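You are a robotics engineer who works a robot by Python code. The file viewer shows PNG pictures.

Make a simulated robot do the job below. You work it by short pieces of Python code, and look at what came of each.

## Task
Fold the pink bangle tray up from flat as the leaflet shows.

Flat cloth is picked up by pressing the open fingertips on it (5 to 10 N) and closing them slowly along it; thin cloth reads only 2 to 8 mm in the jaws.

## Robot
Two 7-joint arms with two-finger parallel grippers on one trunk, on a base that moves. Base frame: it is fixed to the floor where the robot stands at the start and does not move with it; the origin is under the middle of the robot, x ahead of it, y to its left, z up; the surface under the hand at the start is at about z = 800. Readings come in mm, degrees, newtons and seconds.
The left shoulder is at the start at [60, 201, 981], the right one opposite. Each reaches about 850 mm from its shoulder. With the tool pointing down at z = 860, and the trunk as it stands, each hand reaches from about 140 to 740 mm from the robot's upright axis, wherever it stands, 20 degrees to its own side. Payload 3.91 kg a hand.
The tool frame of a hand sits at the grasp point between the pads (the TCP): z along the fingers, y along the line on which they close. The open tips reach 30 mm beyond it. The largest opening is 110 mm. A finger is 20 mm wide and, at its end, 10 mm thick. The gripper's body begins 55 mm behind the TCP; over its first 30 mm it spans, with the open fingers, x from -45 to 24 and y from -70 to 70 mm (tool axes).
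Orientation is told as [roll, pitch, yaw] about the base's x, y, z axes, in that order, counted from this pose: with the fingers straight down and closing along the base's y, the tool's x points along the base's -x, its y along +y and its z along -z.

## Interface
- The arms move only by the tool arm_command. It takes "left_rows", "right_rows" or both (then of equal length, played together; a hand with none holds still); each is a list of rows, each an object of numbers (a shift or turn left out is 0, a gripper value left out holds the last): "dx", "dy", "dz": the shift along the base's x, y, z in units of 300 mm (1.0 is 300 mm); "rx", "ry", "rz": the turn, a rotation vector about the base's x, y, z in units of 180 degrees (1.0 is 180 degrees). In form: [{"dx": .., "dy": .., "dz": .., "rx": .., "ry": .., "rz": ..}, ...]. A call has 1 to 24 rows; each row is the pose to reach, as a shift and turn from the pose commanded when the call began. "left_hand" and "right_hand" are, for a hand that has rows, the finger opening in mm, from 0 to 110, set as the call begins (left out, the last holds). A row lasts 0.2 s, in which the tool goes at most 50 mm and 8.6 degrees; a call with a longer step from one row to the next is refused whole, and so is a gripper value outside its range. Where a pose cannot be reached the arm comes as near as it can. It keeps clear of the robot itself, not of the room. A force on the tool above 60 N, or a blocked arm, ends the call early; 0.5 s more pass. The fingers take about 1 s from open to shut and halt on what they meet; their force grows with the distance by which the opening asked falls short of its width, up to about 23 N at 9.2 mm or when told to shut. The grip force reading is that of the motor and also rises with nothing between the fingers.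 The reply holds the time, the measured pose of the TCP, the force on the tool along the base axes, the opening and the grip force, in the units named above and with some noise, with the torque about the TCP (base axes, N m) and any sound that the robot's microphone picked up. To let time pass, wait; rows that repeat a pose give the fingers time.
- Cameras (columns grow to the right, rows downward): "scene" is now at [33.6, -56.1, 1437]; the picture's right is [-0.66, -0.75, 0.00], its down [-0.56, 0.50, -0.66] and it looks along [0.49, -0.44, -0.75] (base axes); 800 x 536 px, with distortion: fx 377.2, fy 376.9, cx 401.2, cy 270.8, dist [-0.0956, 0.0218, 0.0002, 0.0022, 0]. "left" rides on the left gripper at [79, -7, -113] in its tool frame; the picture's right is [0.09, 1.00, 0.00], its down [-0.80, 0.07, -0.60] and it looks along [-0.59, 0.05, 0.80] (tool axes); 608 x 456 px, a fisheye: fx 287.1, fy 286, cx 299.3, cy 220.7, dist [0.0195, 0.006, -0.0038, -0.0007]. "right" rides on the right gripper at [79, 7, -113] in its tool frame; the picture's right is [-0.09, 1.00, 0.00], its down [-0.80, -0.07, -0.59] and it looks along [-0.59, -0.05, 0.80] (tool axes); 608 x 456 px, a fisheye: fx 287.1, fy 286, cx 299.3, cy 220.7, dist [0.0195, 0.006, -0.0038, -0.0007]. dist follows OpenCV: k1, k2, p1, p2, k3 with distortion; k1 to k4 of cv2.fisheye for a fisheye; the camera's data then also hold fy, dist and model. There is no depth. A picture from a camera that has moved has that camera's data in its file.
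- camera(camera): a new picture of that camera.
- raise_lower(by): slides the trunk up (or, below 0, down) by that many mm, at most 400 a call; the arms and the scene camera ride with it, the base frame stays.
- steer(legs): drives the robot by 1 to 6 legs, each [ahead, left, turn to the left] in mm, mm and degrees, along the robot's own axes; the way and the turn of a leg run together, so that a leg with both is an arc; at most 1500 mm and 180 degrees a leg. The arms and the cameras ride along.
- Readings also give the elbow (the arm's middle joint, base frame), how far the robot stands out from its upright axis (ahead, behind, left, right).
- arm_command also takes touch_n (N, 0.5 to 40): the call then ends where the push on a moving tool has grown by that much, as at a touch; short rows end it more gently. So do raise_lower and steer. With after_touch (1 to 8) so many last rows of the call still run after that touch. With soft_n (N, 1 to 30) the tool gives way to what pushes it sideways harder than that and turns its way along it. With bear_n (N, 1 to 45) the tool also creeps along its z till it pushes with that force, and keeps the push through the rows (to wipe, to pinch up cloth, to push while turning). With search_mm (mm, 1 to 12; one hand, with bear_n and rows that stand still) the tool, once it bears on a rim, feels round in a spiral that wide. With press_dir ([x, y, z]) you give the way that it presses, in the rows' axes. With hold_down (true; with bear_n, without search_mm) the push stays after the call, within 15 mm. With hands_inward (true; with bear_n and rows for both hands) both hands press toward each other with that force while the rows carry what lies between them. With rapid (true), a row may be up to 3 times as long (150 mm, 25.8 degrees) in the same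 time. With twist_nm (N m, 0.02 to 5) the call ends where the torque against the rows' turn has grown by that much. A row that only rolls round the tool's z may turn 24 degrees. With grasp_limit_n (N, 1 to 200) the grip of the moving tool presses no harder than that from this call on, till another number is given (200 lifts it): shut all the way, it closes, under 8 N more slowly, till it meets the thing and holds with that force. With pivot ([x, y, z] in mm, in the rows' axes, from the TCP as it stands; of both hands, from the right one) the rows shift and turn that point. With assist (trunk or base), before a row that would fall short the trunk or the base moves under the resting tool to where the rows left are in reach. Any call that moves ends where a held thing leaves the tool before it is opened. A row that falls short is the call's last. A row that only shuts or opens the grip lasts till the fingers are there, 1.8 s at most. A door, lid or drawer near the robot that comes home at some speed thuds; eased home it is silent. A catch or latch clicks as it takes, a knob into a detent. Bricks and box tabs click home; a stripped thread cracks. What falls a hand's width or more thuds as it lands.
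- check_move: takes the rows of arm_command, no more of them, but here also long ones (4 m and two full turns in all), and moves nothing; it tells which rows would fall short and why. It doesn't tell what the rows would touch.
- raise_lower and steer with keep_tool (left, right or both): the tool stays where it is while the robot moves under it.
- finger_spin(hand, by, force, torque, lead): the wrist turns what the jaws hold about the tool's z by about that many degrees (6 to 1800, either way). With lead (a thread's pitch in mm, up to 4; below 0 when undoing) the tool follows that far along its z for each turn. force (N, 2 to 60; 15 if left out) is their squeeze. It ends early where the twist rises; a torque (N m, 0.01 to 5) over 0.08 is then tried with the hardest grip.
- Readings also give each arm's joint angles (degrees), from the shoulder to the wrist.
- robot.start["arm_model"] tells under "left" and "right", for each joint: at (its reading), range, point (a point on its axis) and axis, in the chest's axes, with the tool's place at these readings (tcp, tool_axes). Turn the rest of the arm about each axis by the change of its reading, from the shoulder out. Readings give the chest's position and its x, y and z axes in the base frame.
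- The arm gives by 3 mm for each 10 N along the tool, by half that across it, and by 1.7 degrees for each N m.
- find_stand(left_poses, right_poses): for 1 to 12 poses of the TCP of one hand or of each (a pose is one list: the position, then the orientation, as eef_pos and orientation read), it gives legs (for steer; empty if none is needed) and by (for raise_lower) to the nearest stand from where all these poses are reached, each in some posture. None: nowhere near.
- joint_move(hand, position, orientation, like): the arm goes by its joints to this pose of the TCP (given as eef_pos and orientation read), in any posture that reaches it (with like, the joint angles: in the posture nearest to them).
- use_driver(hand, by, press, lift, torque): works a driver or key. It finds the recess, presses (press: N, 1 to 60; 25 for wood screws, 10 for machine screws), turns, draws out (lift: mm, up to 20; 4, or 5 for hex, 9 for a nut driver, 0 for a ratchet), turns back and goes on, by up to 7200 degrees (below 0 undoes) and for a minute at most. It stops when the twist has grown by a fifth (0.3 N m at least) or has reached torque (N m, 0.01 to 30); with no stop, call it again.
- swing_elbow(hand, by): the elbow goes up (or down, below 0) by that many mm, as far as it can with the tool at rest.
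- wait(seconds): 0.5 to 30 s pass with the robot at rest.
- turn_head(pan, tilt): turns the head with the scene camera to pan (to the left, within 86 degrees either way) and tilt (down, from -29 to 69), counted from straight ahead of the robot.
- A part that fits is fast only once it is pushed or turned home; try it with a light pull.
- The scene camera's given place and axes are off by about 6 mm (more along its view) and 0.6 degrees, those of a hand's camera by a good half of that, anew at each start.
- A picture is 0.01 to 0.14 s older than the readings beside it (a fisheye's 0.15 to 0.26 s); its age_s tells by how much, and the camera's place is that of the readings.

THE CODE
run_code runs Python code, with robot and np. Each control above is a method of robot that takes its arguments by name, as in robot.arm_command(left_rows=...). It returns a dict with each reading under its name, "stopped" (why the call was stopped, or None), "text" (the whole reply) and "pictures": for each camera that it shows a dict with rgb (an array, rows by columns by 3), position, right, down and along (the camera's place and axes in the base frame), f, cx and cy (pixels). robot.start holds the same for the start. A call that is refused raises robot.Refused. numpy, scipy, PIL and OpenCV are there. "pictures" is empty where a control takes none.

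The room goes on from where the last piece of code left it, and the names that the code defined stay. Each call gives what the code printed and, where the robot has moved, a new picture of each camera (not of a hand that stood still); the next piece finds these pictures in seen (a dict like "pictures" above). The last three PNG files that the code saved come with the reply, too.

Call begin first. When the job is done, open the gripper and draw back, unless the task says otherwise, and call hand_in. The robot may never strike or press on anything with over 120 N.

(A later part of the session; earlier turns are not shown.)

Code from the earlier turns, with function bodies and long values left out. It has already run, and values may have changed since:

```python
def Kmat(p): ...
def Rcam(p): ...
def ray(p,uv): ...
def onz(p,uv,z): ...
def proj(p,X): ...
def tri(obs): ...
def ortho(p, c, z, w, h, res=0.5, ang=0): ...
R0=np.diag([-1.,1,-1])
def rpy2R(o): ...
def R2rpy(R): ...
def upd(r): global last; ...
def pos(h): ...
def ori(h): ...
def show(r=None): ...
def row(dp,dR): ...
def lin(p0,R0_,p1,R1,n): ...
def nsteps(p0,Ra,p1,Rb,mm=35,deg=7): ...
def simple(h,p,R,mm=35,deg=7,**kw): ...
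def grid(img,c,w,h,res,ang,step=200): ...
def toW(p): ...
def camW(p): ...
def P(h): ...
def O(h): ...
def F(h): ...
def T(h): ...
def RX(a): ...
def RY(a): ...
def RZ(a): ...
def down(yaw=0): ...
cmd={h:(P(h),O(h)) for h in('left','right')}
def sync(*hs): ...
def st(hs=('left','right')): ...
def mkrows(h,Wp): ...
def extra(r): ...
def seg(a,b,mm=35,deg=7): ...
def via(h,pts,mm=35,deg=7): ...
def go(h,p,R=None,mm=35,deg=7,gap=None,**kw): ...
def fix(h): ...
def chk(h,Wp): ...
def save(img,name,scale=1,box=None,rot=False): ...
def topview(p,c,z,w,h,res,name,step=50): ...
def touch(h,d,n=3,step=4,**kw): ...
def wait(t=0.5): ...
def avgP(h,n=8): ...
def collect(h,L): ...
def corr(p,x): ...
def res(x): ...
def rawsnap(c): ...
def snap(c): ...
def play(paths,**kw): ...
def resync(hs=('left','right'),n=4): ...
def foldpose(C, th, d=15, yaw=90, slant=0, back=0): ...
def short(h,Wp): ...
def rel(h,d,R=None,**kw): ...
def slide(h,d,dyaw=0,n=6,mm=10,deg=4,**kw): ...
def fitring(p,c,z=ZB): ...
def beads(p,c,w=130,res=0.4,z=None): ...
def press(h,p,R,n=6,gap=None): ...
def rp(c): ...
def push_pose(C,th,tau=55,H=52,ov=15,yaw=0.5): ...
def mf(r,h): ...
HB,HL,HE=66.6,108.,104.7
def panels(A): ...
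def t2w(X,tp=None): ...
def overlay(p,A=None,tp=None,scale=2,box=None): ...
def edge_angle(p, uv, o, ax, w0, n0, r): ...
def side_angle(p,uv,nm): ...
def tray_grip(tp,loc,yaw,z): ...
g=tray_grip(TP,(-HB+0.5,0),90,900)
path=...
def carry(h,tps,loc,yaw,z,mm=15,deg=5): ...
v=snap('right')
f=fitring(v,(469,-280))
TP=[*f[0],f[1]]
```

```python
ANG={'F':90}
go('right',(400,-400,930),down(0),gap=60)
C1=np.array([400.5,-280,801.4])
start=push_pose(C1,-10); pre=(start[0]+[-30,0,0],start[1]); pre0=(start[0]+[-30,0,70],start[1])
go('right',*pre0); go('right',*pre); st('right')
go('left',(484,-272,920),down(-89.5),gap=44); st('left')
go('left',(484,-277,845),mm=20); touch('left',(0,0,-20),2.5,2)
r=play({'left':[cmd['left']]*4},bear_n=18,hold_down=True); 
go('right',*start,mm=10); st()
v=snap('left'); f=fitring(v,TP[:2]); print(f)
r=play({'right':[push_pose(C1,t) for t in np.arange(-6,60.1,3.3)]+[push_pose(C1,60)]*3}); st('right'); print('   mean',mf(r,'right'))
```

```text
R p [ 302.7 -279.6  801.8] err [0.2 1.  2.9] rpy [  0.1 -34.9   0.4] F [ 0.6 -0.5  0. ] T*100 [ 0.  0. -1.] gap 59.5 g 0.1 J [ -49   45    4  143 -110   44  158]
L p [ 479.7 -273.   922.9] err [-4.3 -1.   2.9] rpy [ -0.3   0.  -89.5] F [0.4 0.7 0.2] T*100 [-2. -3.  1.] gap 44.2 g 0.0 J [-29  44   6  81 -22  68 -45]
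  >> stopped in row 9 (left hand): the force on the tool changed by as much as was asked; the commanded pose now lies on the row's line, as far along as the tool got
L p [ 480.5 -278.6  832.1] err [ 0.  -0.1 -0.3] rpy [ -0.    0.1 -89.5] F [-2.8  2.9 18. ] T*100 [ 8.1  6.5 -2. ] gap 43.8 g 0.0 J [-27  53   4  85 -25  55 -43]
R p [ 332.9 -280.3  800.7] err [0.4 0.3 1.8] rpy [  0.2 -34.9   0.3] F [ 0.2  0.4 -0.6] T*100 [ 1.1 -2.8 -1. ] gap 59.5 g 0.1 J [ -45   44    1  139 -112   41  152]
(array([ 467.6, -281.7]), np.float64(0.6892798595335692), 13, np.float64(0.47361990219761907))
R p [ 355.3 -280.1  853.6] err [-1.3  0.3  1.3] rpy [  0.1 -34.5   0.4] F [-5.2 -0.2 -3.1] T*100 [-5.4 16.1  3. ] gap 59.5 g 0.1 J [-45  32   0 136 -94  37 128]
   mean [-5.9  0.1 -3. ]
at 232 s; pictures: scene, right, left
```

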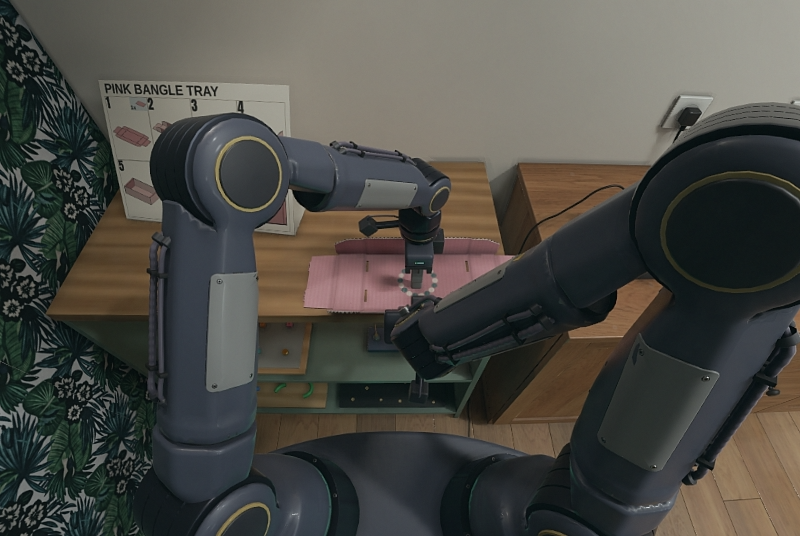

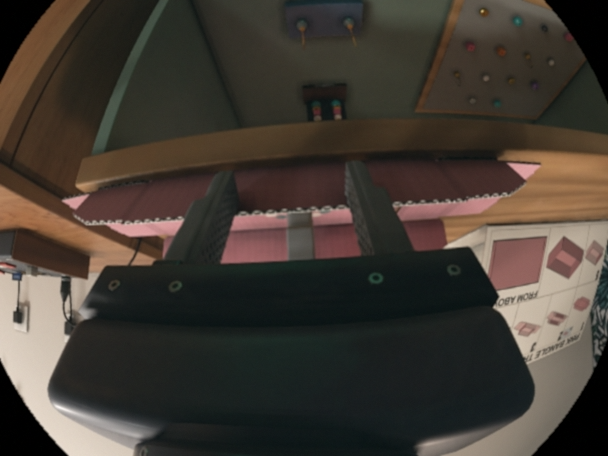

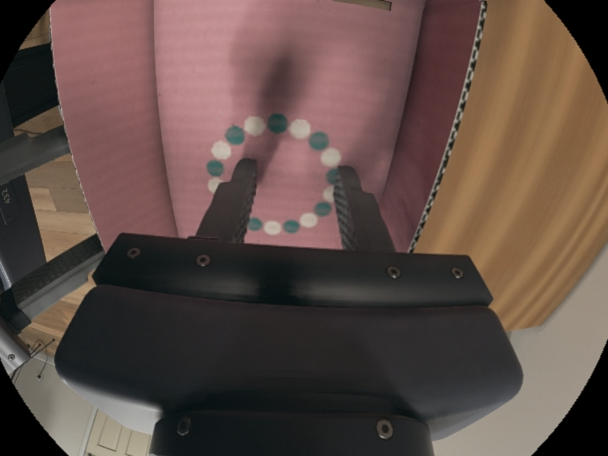

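```python
v=snap('left'); f=fitring(v,TP[:2]); print(f); TP=[*f[0],f[1]]
C1=np.array([TP[0]-HB,-280,801.4])
s_=short('right',[push_pose(C1,t) for t in range(70,136,5)]); print(s_)
if 'every' in s_:
    r=play({'right':[push_pose(C1,t) for t in np.arange(66,131.1,5)]+[push_pose(C1,131)]*3}); st(); print('   mean',mf(r,'right'))
    vA=snap('left')
    r=play({'right':[push_pose(C1,t) for t in np.arange(125,69,-5)]+[push_pose(C1,70)]*3}); wait(1)
    vB=snap('left')
    save(np.hstack([overlay(vA,{'N':130,'F':90},box=(0,0,304,300),scale=2),overlay(vB,{'N':90,'F':90},box=(0,0,550,300),scale=2)]),'a.png')
```

```text
(array([ 468.6, -281.1]), np.float64(0.6787854765143275), 13, np.float64(0.7714242506854205))
every row is in reach
L p [ 481.9 -279.6  832.9] err [ 1.5 -1.1  0.5] rpy [  0.1  -0.2 -89.5] F [ 0.4 -0.2 18.6] T*100 [2.8 6.5 1. ] gap 43.8 g 0.1 J [-27  53   4  85 -25  55 -43]
R p [ 399.3 -278.8  853.2] err [-1.6  1.2  5. ] rpy [  0.2 -35.3   0.4] F [-3.7  0.3  5.7] T*100 [-4.2 -8.2  1. ] gap 59.2 g 0.0 J [-42  35  -4 129 -95  33 122]
   mean [-3.2  0.8  5.7]
at 240 s; pictures: scene, right, a.png
```

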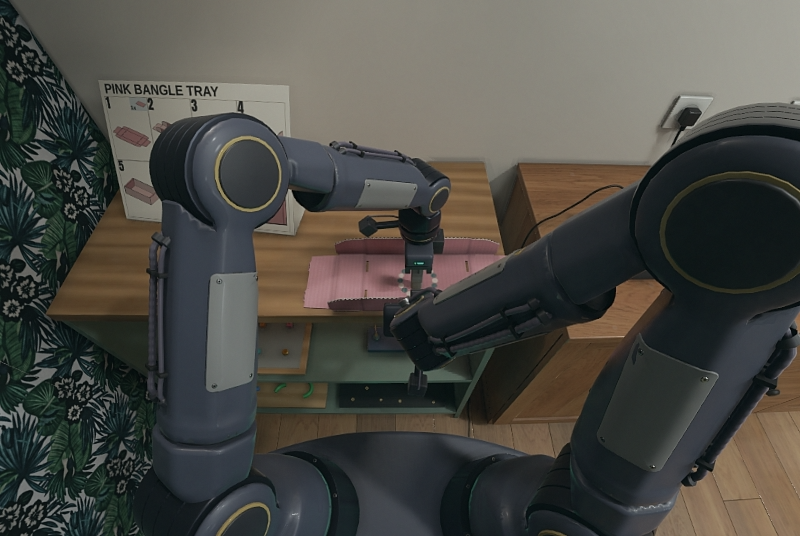

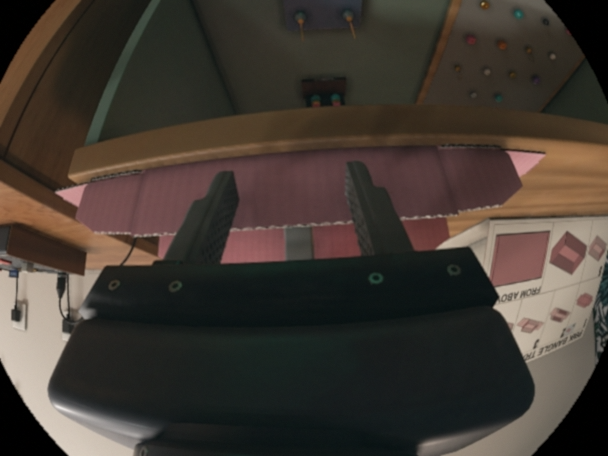

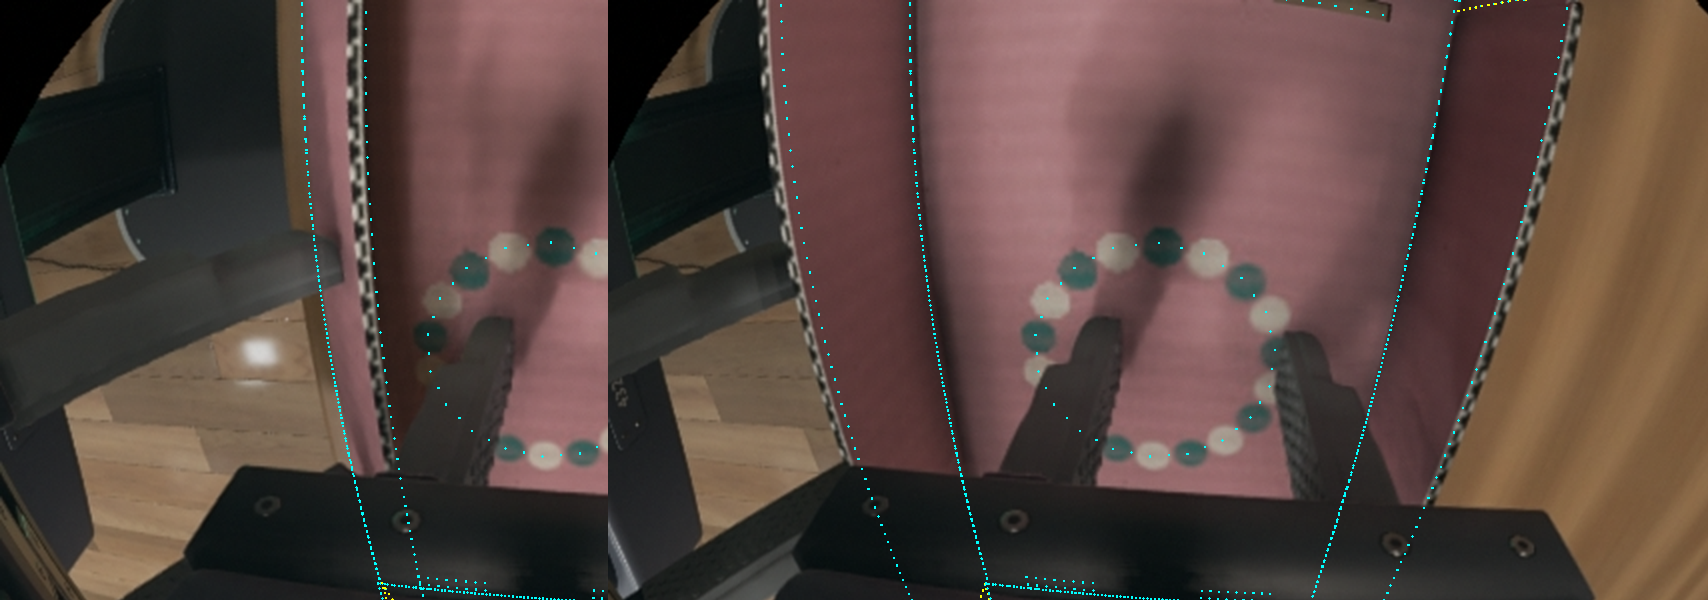

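```python
r=play({'right':[push_pose(C1,t) for t in np.arange(75,135.1,5)]+[push_pose(C1,135.5)]*3}); st(); print('   mean',mf(r,'right'))
r=play({'right':[push_pose(C1,t) for t in np.arange(130,69,-5)]+[push_pose(C1,70)]*3}); wait(1)
vB=snap('left'); f=fitring(vB,TP[:2]); print(f); TP=[*f[0],f[1]]
save(overlay(vB,{'N':90,'F':90},box=(0,0,550,300),scale=2.5),'a.png')
rel('right',(-20,0,50)); go('right',(380,-440,930),down(0)); st('right')
```

```text
L p [ 481.9 -279.6  832.9] err [ 1.5 -1.1  0.5] rpy [  0.1  -0.1 -89.5] F [ 0.6 -0.4 17.6] T*100 [-0.2  8.5  1. ] gap 43.8 g 0.0 J [-27  53   4  85 -25  55 -43]
R p [ 402.6 -277.9  849.7] err [-0.4  2.1  3.5] rpy [  0.3 -35.1   0.3] F [-3.4 -0.4  4.9] T*100 [-0.7 -8.9  0. ] gap 59.5 g 0.1 J [-41  35  -3 129 -96  33 123]
   mean [-3.8 -0.3  5.5]
(array([ 469.7, -281.6]), np.float64(0.8921847850456669), 10, np.float64(0.7711489000957314))
R p [ 380.3 -437.8  935.2] err [0.3 2.2 5.2] rpy [ 0.2  0.3 -0. ] F [ 0.9 -0.1  0.2] T*100 [ 3. -2.  0.] gap 59.5 g 0.1 J [-12  12   0 114 -22  60  24]
at 250 s; pictures: scene, right, a.png
```

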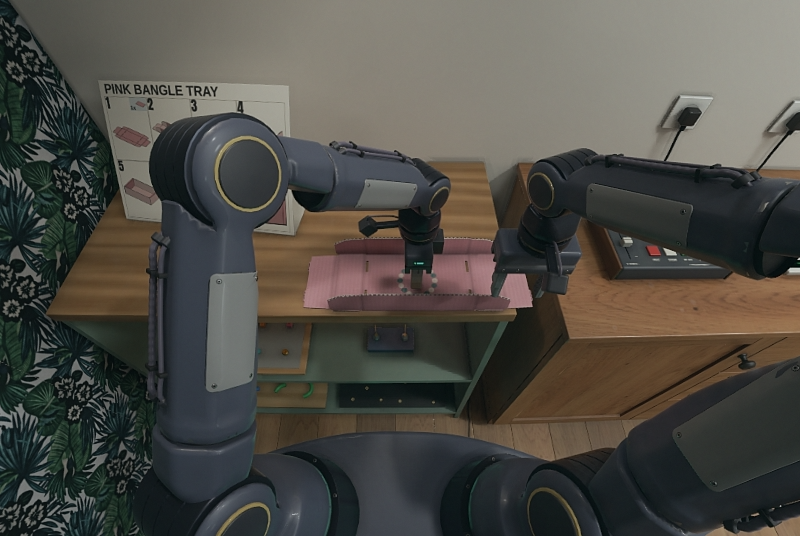

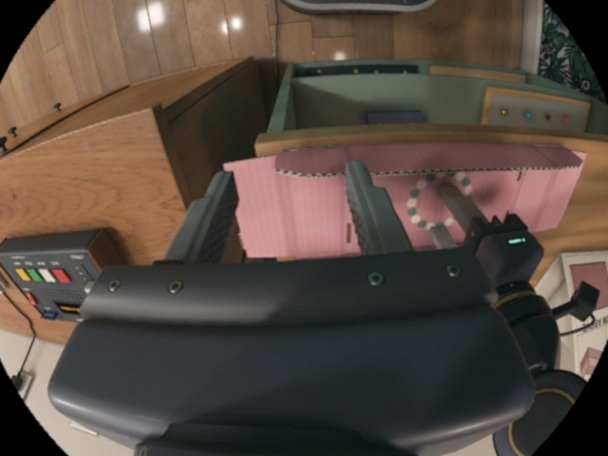

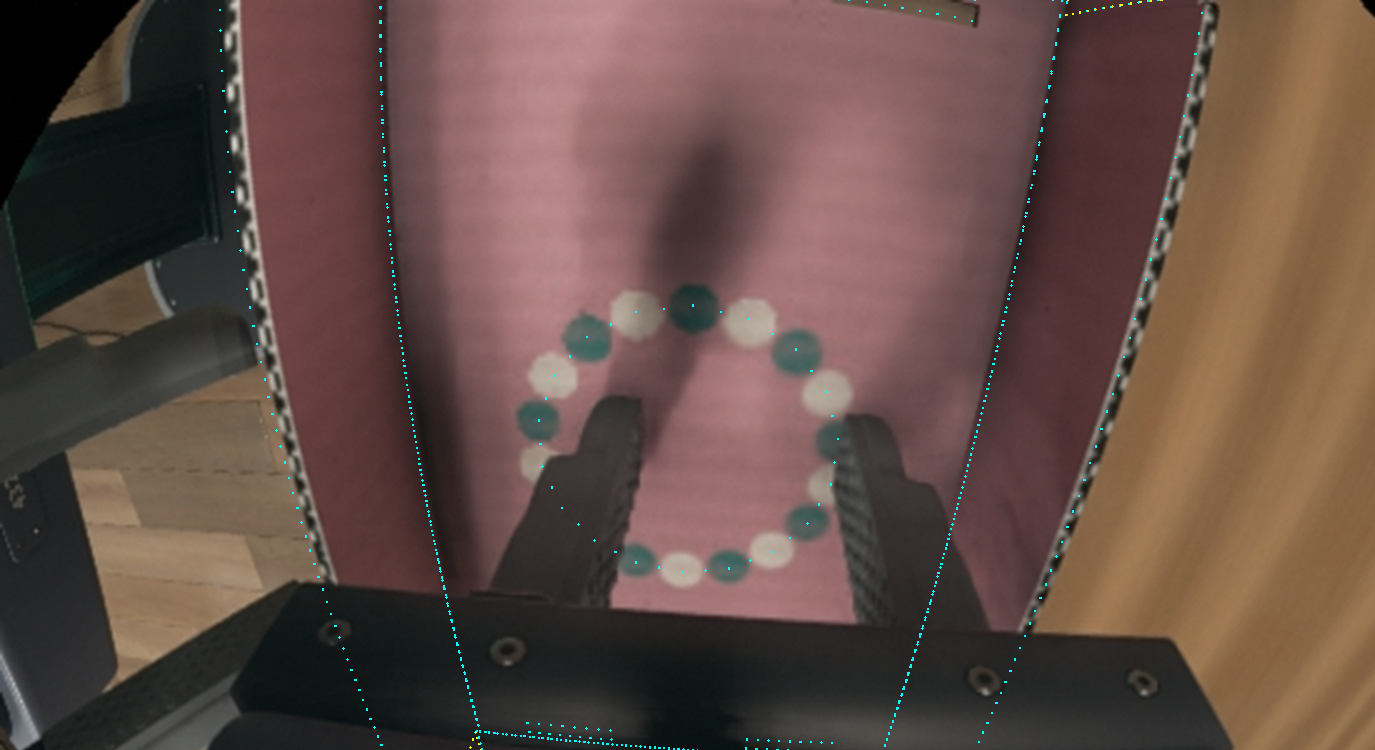

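```python
ANG={'N':92,'F':88}
def tw(x,y,z):
    p=t2w([x,y,0]); p[2]=z; return p
def unhold(h,up=30):
    sync(h); rel(h,(0,0,up),mm=10); wait(0.5); sync(h)
def hold(h,x,y,yaw,gap,n=16,R=None):
    R=down(TP[2]+yaw) if R is None else R
    go(h,tw(x,y,850),R,mm=20,gap=gap); wait(0.5); sync(h); go(h,tw(x,y,842),R); touch(h,(0,0,-18),2.5,2)
    return play({h:[cmd[h]]*4},bear_n=n,hold_down=True)
unhold('left'); go('left',tw(0,0,860)); hold('left',0,25,-90,76); sync('right'); st()
def ear_pose(nm,u,yaw,r=43,z=852):
    sx=-1 if nm[0]=='N' else 1; sy=1 if nm[1]=='L' else -1; a=np.radians(u)
    d=np.array([-sx*np.sin(a),sy*np.cos(a)]); no=np.array([sx*np.cos(a),sy*np.sin(a)])
    c=np.array([sx*HB,sy*HE])+r*d+no*(1.5+2+8*np.abs(no).sum())
    return (tw(c[0],c[1],z),down(TP[2]+yaw))
p_,R_=ear_pose('NR',-15,90)
go('right',p_+[0,0,60],R_,gap=0)
print(short('right',[ear_pose('NR',u,90) for u in range(-15,140,15)]))
v=snap('right'); save(overlay(v),'a.png'); st()
```

```text
>> stopped in row 6 (left hand): the force on the tool changed by as much as was asked; the commanded pose now lies on the row's line, as far along as the tool got
L p [ 467.6 -255.6  832.6] err [ 0.4 -0.2 -0.5] rpy [  0.1   0.1 -89. ] F [-4.6  1.6 16.8] T*100 [ 2.2 21.4 -1. ] gap 76.5 g 0.7 J [-26  49   3  91 -26  53 -43]
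R p [ 380.4 -437.5  934.9] err [0. 0. 0.] rpy [-0.1  0.1 -0.1] F [-0.5 -0.3  0. ] T*100 [ 6.1 -1.8 -2. ] gap 59.5 g 0.1 J [-12  12   0 114 -23  60  25]
every row is in reach
L p [ 467.6 -255.6  832.6] err [ 0.4 -0.2 -0.5] rpy [  0.1   0.1 -89. ] F [-4.1  1.3 15.9] T*100 [ 1.2 21.  -1. ] gap 76.5 g 0.9 J [-26  49   3  91 -26  53 -43]
R p [ 380.9 -426.2  912.3] err [-0.5 -0.4  0.3] rpy [ 0.3 -0.1 91.1] F [-0.5  1.   0.6] T*100 [3.2 0.2 4. ] gap 0.1 g 8.2 J [ -3  16  12 116 -27  57 -61]
at 260 s; pictures: scene, right, left, a.png
```

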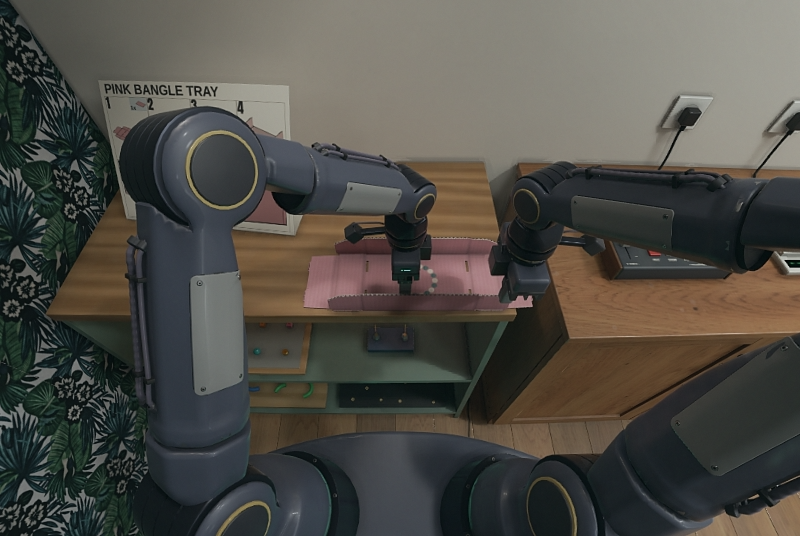

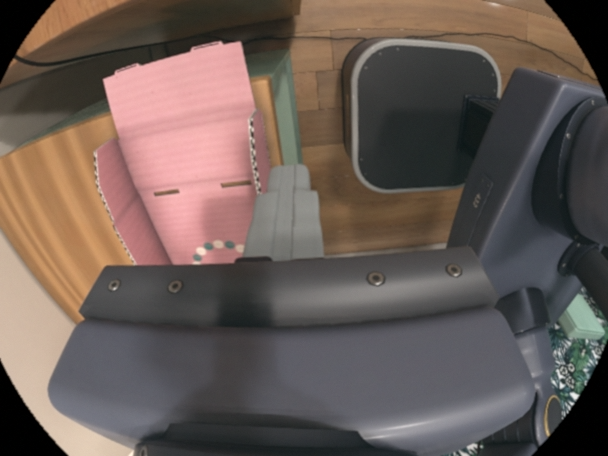

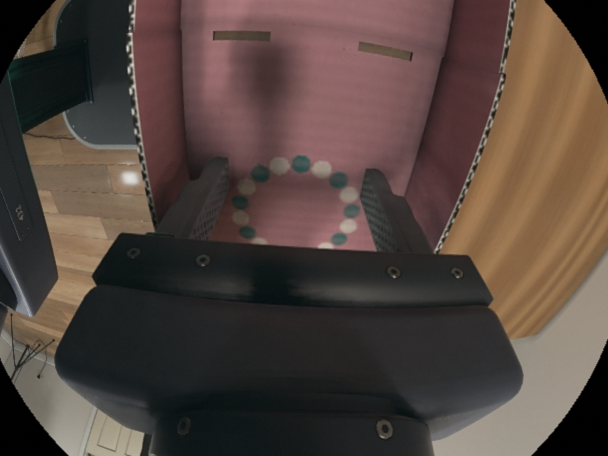

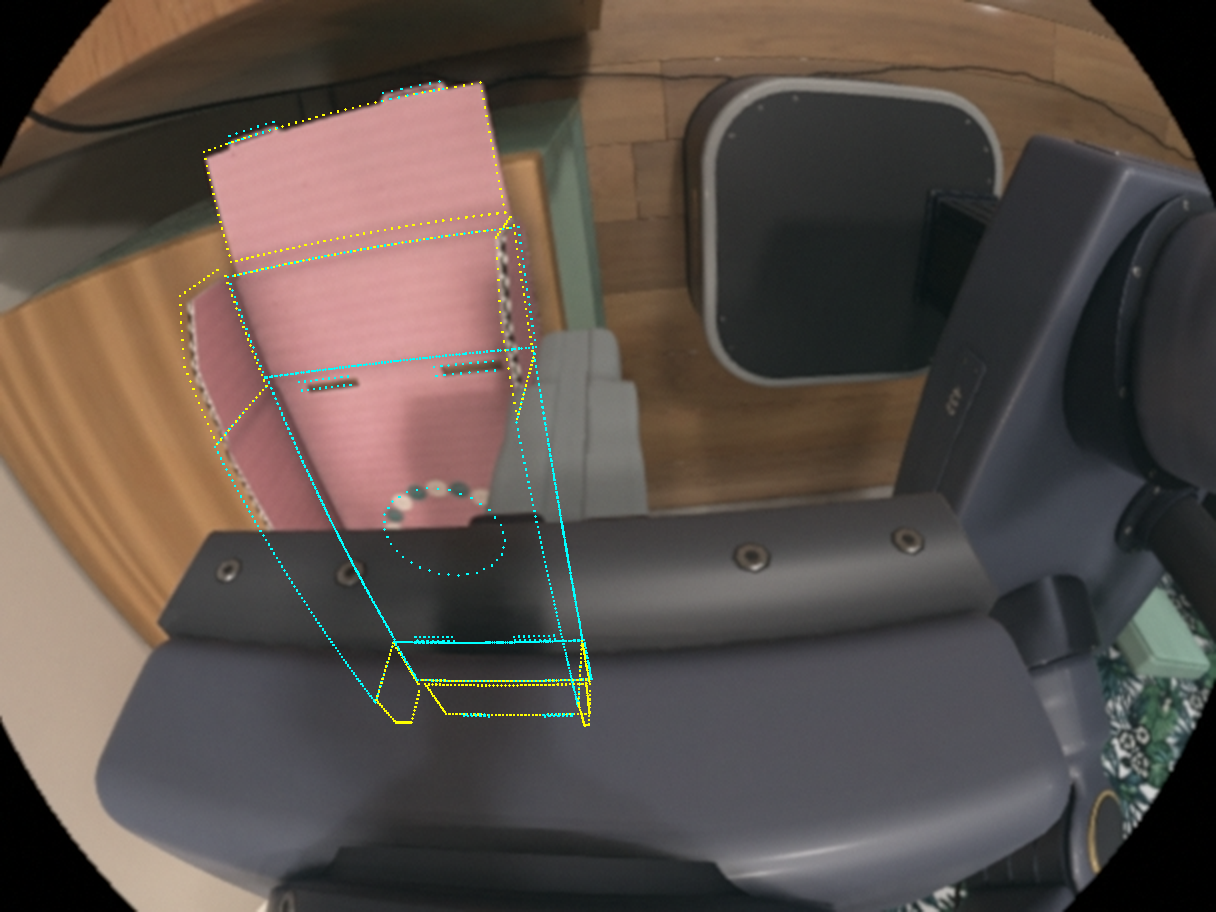

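```python
def fold_ear(h,nm,yaw,u0,u1,back=60,look=True):
    p_,R_=ear_pose(nm,u0,yaw)
    go(h,p_+[0,0,45],R_); go(h,p_,R_,mm=15)
    r=play({h:[ear_pose(nm,u,yaw) for u in np.linspace(u0,u1,max(3,int((u1-u0)/7)))[1:]]+[ear_pose(nm,u1,yaw)]*3}); st(h); print('   mean',mf(r,h))
    va=snap(h)
    play({h:[ear_pose(nm,u,yaw) for u in np.linspace(u1,back,8)[1:]]})
    rel(h,(0,0,45),mm=20); wait(0.5)
    return va,snap(h)
va,vb=fold_ear('right','NR',90,-15,125)
save(np.hstack([overlay(va,{**ANG,'NR':125},box=(100,0,450,300),scale=2.4),overlay(vb,{**ANG,'NR':90},box=(100,0,450,300),scale=2.4)]),'a.png')
```

```text
R p [ 448.2 -374.5  851.6] err [ 0.  -0.5 -0.4] rpy [ 0.3 -0.1 91.1] F [-0.2 -1.2  0.9] T*100 [ 3.   3.4 -3. ] gap 0.1 g 7.8 J [ -7  35   9 104 -32  52 -54]
   mean [ 0.2 -1.2  0. ]
at 270 s; pictures: scene, right, a.png
```

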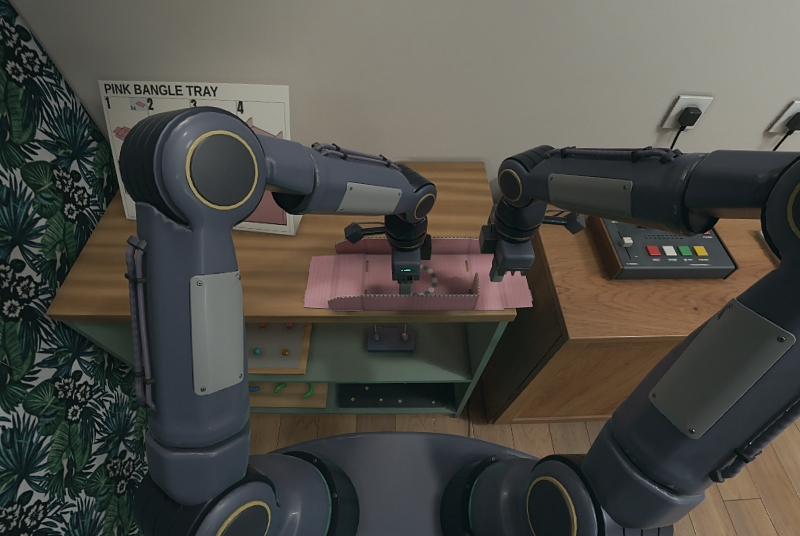

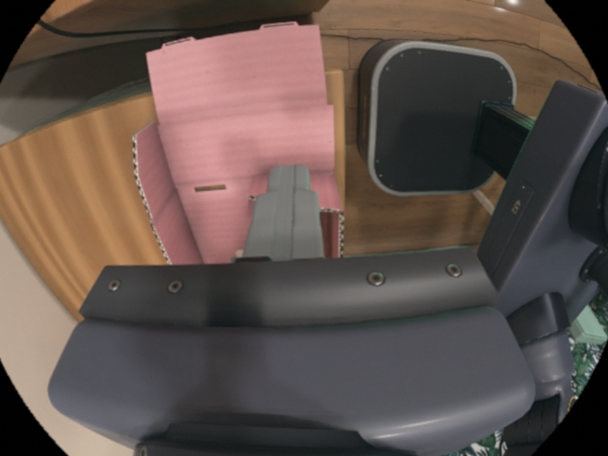

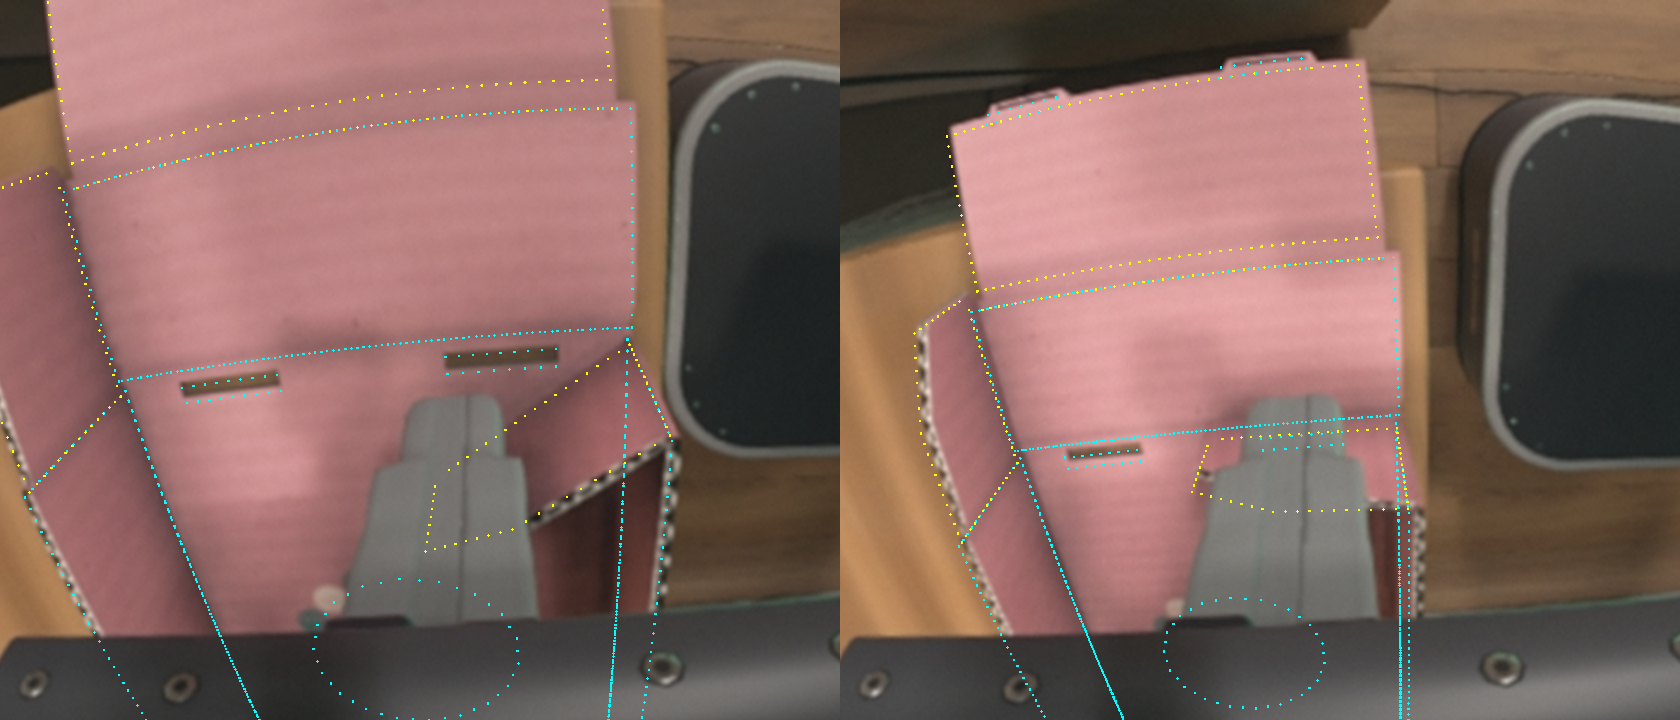

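```python
va,vb=fold_ear('right','NR',90,60,131)
ANG['NR']=90
p_,R_=ear_pose('FR',-15,90)
print(short('right',[(p_+[0,0,45],R_)]+[ear_pose('FR',u,90) for u in range(-15,140,15)]))
va,vb=fold_ear('right','FR',90,-15,131)
ANG['FR']=90
go('right',tw(0,-105,935),gap=100); wait(); vb=snap('right')
save(np.hstack([overlay(va,{**ANG,'FR':131},box=(150,0,500,300),scale=2.4),overlay(vb,ANG,box=(120,0,470,300),scale=2.4)]),'a.png')
```

```text
R p [ 445.7 -371.2  851.6] err [-1.  -1.6 -0.4] rpy [ 0.3  0.  91.1] F [-0.5 -0.4  0.8] T*100 [-1.3  0.6  1. ] gap 0.1 g 8.1 J [ -8  35   9 105 -32  52 -53]
   mean [ 0.  -0.8  0.6]
every row is in reach
R p [ 494.8 -368.   852.2] err [-0.8  0.9  0.2] rpy [ 0.2  0.  91. ] F [-0.3 -0.4  0.4] T*100 [-0.6  4.1  2. ] gap 0.1 g 8.4 J [ -7  40   9  94 -31  56 -57]
   mean [-0.4 -1.3  0.1]
at 289 s; pictures: scene, right, a.png
```

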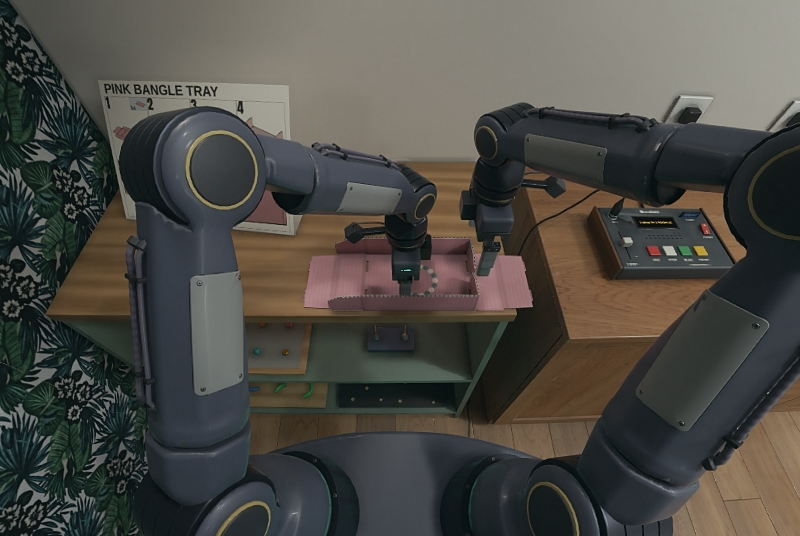

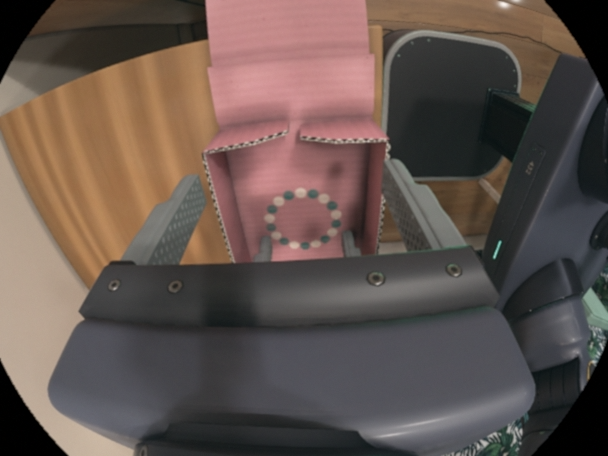

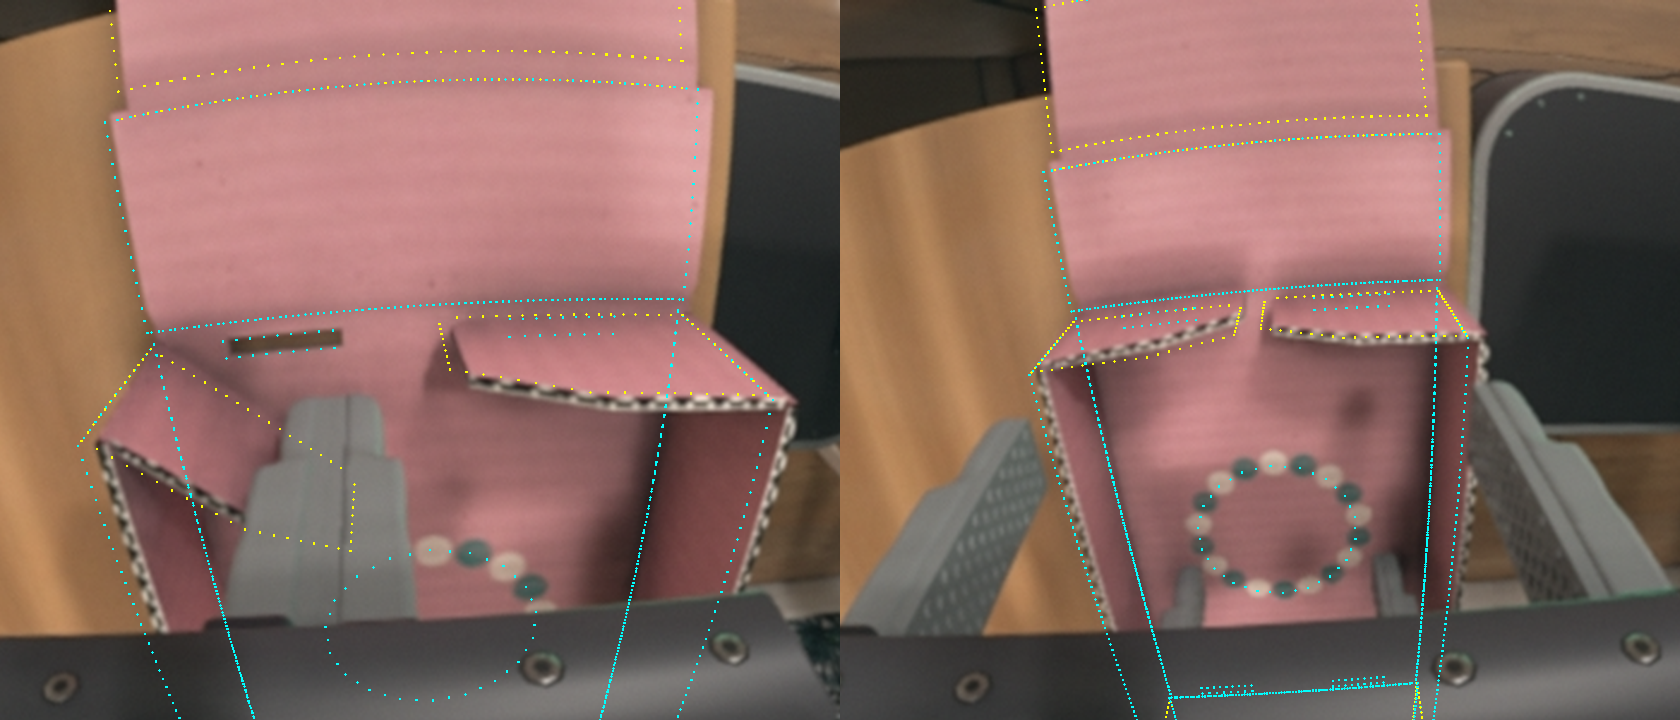

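```python
go('right',cmd['right'][0],gap=0)
play({'right':[cmd['right']]*4})
va,vb=fold_ear('right','FR',90,60,137)
go('right',tw(0,-105,935),gap=76); wait(); vb=snap('right')
unhold('left'); go('left',tw(0,30,930),gap=0); go('left',tw(-60,150,930)); 
go('right',tw(0,-25,930)); wait(); v=snap('right'); f=fitring(v,TP[:2]); print(f); TP=[*f[0],f[1]]
hold('right',0,-25,90,76); wait(); sync('left'); st()
p_,R_=ear_pose('NL',-15,-90)
print(short('left',[(p_+[0,0,45],R_)]+[ear_pose('NL',u,-90) for u in range(-15,140,15)]))
vl=snap('left')
save(np.hstack([overlay(vb,ANG,box=(120,0,470,300),scale=2.4),overlay(vl,ANG,box=(200,0,550,300),scale=2.4)]),'a.png')
```

```text
R p [ 496.9 -365.6  850.1] err [-0.5 -1.1 -1.9] rpy [ 0.  0. 91.] F [ 0.2 -1.4  0.3] T*100 [-2.4  3.3  3. ] gap 0.2 g 9.4 J [ -8  41   9  93 -31  56 -57]
   mean [ 0.2 -1.3 -0.1]
(array([ 469.3, -283.1]), np.float64(0.3967624643881399), 8, np.float64(0.5830553723345702))
  >> stopped in row 8 (right hand): the force on the tool changed by as much as was asked; the commanded pose now lies on the row's line, as far along as the tool got
L p [ 406.1 -129.8  928.1] err [0. 0. 0.] rpy [  0.1  -0.2 -89. ] F [-0.2  0.5 -0.1] T*100 [-2.4  3.3  1. ] gap 0.1 g 18.6 J [-17  21   4 108 -24  60 -54]
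R p [ 471.4 -308.3  832.4] err [ 0.2  0.1 -0.5] rpy [ 0.  0. 90.] F [-1.9 -0.7 16.9] T*100 [-0.3 24.7  5. ] gap 76.0 g 0.1 J [-14  44   9  96 -32  52 -46]
every row is in reach
at 317 s; pictures: scene, right, left, a.png
```

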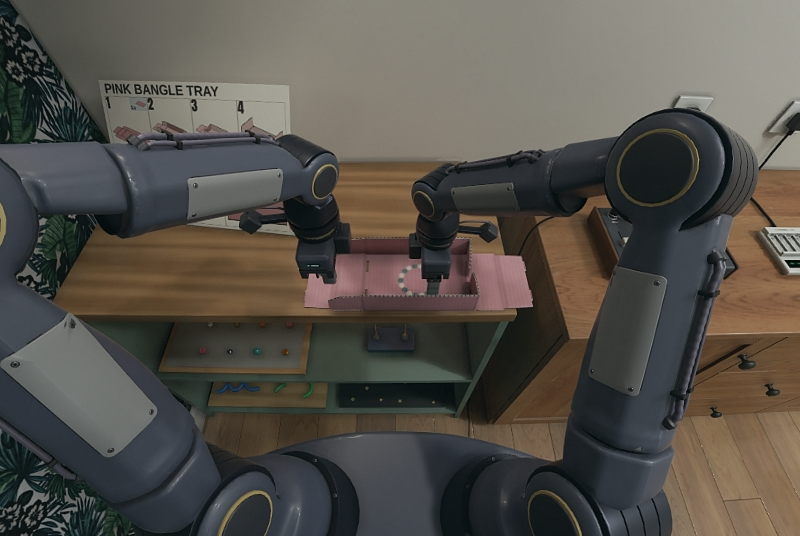

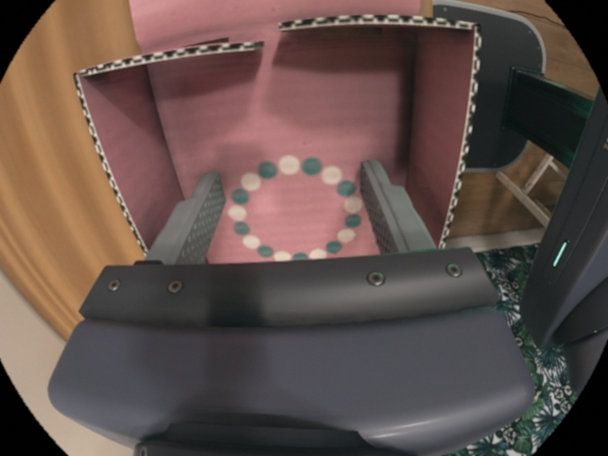

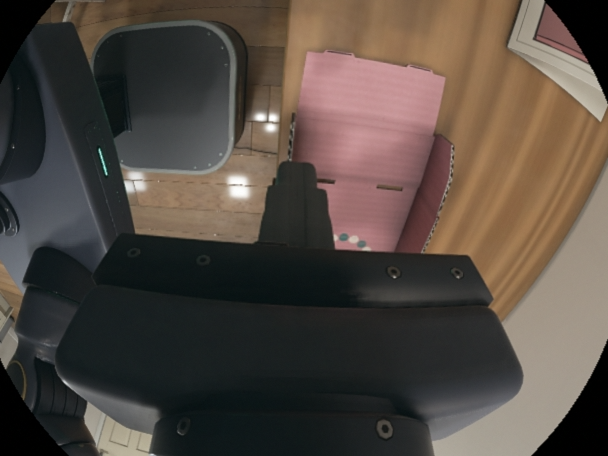

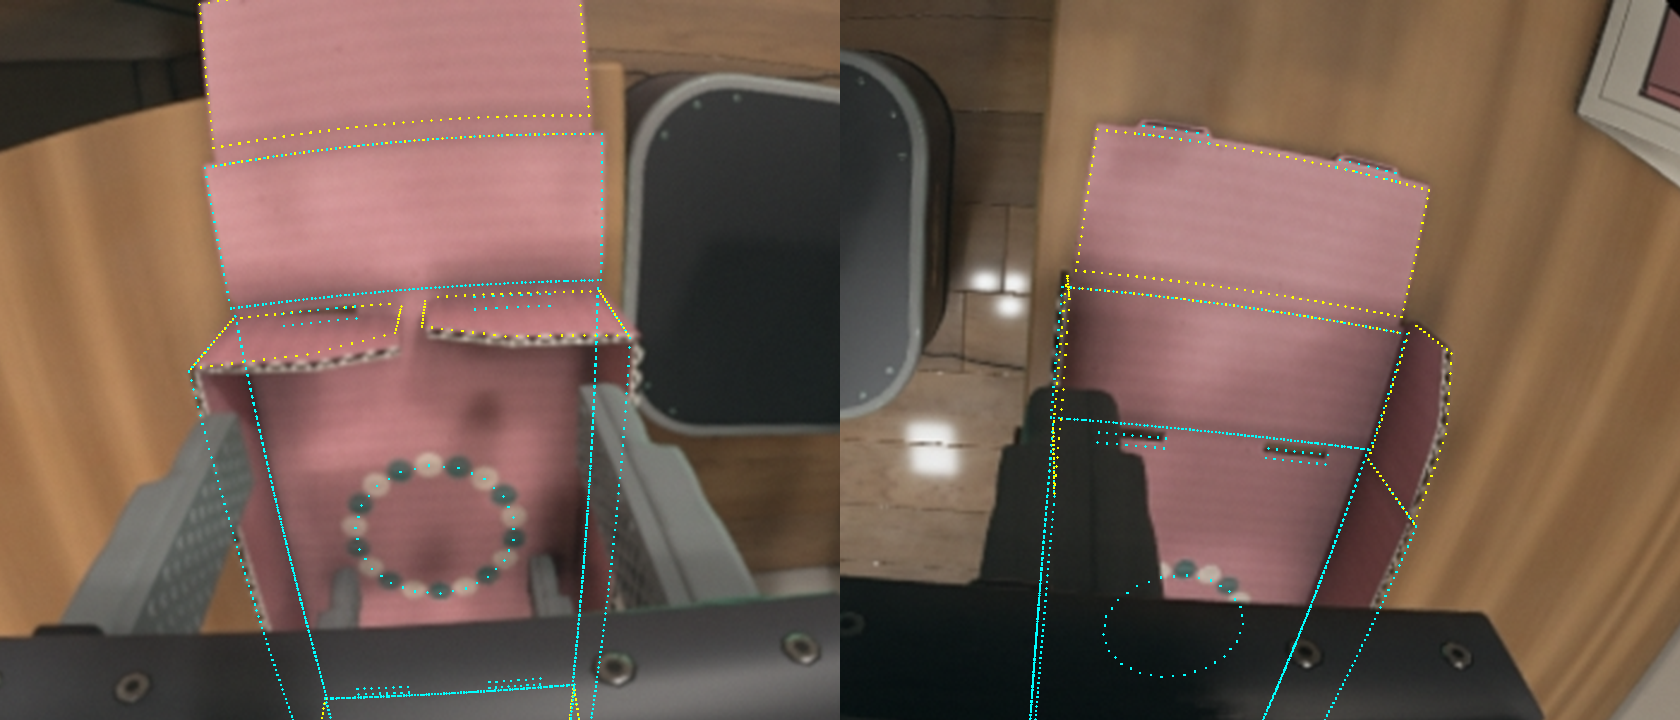

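```python
ANG.update(NR=91,FR=96,N=90,F=90)
va,vb=fold_ear('left','NL',-90,-15,131)
p_,R_=ear_pose('FL',-15,-90)
s_=short('left',[(p_+[0,0,45],R_)]+[ear_pose('FL',u,-90) for u in range(-15,140,15)]); print(s_)
va,vb=fold_ear('left','FL',-90,-15,132)
ANG.update(NL=90,FL=90)
go('left',tw(0,95,935),gap=76); wait(); vb=snap('left')
save(np.hstack([overlay(va,{**ANG,'FL':132},box=(100,0,450,300),scale=2.4),overlay(vb,ANG,box=(120,0,470,300),scale=2.4)]),'a.png')
```

```text
L p [ 445.9 -195.8  854.1] err [ 1.6 -0.2  2.1] rpy [  0.2   0.  -89.4] F [0.1 2.  0.4] T*100 [ 0.  0. -3.] gap 0.1 g 18.1 J [-21  39   4 101 -27  51 -46]
   mean [0.1 1.3 0.5]
every row is in reach
L p [ 494.2 -195.7  854. ] err [0.7 0.3 2. ] rpy [  0.3  -0.3 -89.4] F [-0.2  1.1 -0.2] T*100 [-4.5  0.4  2. ] gap 0.1 g 18.2 J [-18  44   4  90 -26  56 -51]
   mean [ 0.1  1.1 -0.1]
at 339 s; pictures: scene, left, a.png
```

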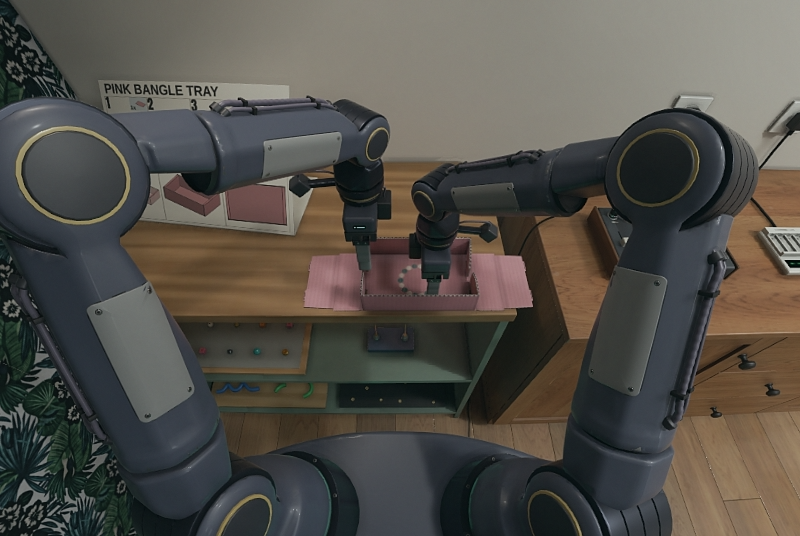

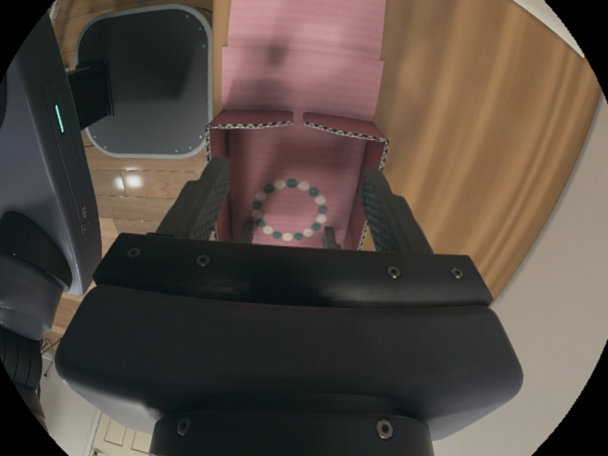

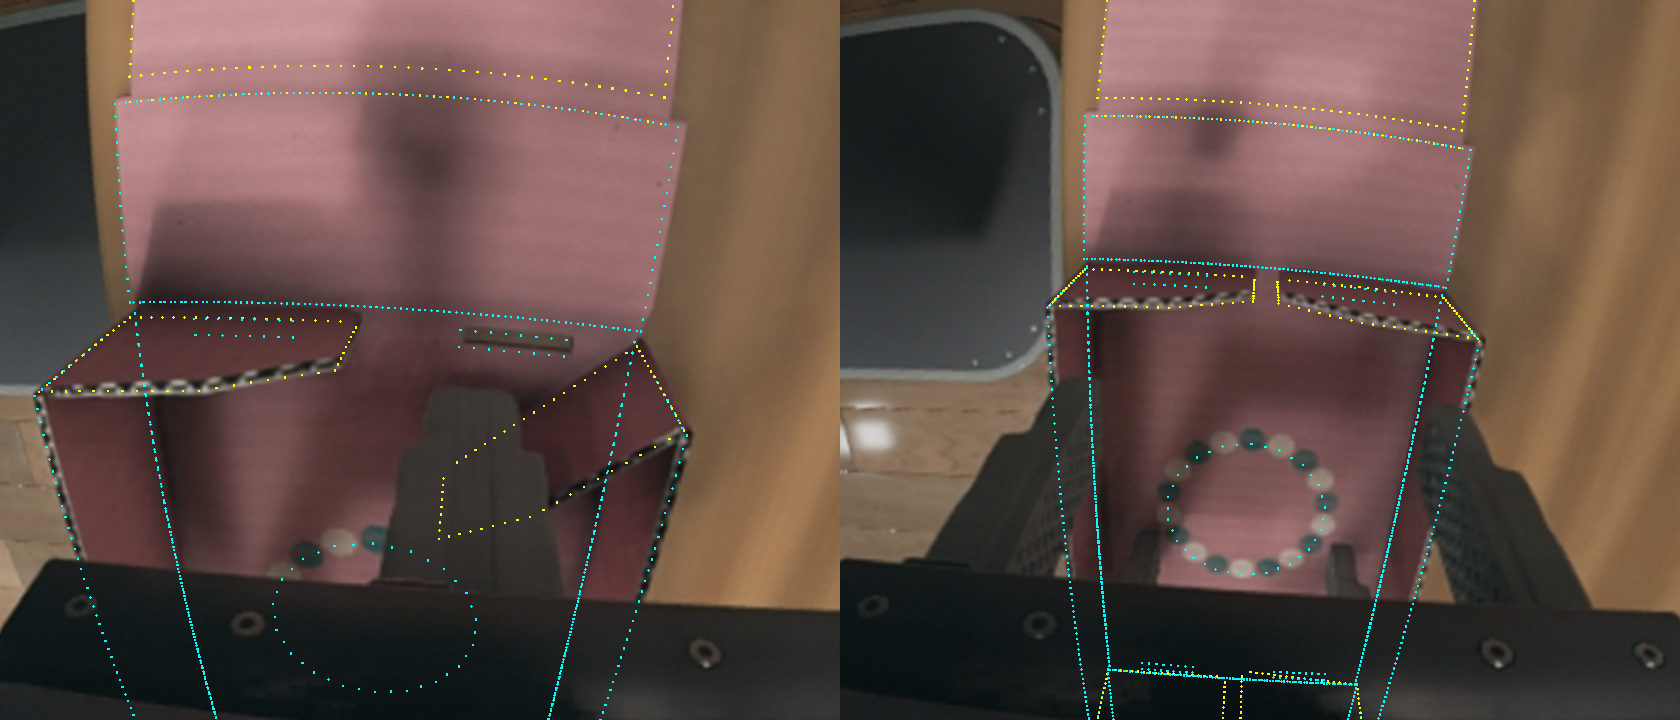

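```python
sc=snap('scene')
def onx(p,uv,X): d=ray(p,uv)[0]; return p['position']+d*(X-p['position'][0])/d[0]
print('table back right',onx(sc,(485,163),827),'dresser back left',onx(sc,(518,165),827))
zd=onx(sc,(518,165),827)[2]; print('dresser front left',onz(sc,(570,338),zd),'device',onz(sc,[(611,280),(586,225)],zd))
def end_pose(e,s,z,beta,x=0):
    sy=1 if e=='L' else -1
    return (tw(x,sy*(HL-s),801.4+z),RZ(TP[2])@RX(-sy*beta)@R0)
def tvec(b): b=np.radians(b); return np.array([np.sin(b),-np.cos(b)]),np.array([np.cos(b),np.sin(b)])
def lift_pose(e,th,beta=35,ov=18):
    t,ee=tvec(beta); a=np.radians(th); w=np.array([-np.cos(a),np.sin(a)]); no=np.array([-np.sin(a),-np.cos(a)])
    tau=90-beta
    cor=111*w+ov*t if th<tau else np.interp(th,[tau,82],[111-ov,45])*w
    c=cor+0.5*no-30*t-10*ee
    return end_pose(e,c[0],c[1],beta)
unhold('right'); go('right',tw(0,-30,935),gap=0); go('right',tw(0,-230,930),down(0)); wait(); sync('right')
go('left',tw(0,40,930)); wait(); v=snap('left'); f=fitring(v,TP[:2]); print(f); TP=[*f[0],f[1]]
hold('left',0,35,-90,76,n=18)
p_,R_=lift_pose('R',-5); print(p_)
print(short('right',[(p_+[0,-30,70],R_),(p_+[0,-30,0],R_)]+[lift_pose('R',t) for t in range(-5,91,10)]+[lift_pose('R',90)]))
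go('right',p_+[0,-30,70],R_); wait(); st()
save(overlay(snap('right')),'a.png')
```

```text
table back right [ 827.  -464.8  802. ] dresser back left [ 827.  -552.   796.8]
dresser front left [[ 340.4 -561.   796.8]] device [[ 468.9 -681.5  796.8]
 [ 620.  -671.7  796.8]]
(array([ 470.3, -281.7]), np.float64(0.5040700277504708), 9, np.float64(0.6689707438398145))
  >> stopped in row 6 (left hand): the force on the tool changed by as much as was asked; the commanded pose now lies on the row's line, as far along as the tool got
[ 472.4 -515.3  795.3]
every row is in reach
L p [ 468.7 -246.1  831.9] err [ 0.4 -0.3 -0.5] rpy [  0.    0.  -89.5] F [-2.   1.5 18.3] T*100 [ 0.9 11.1  0. ] gap 76.1 g 0.3 J [-24  48   5  92 -27  53 -43]
R p [ 470.  -547.3  864. ] err [-2.3 -2.  -1.3] rpy [35.3 -0.1  0.4] F [ 0.7 -0.1  0.2] T*100 [-0.6 -1.3 -1. ] gap 0.3 g 10.8 J [ 24  32   0  89  15  66 -32]
at 355 s; pictures: scene, right, left, a.png
```

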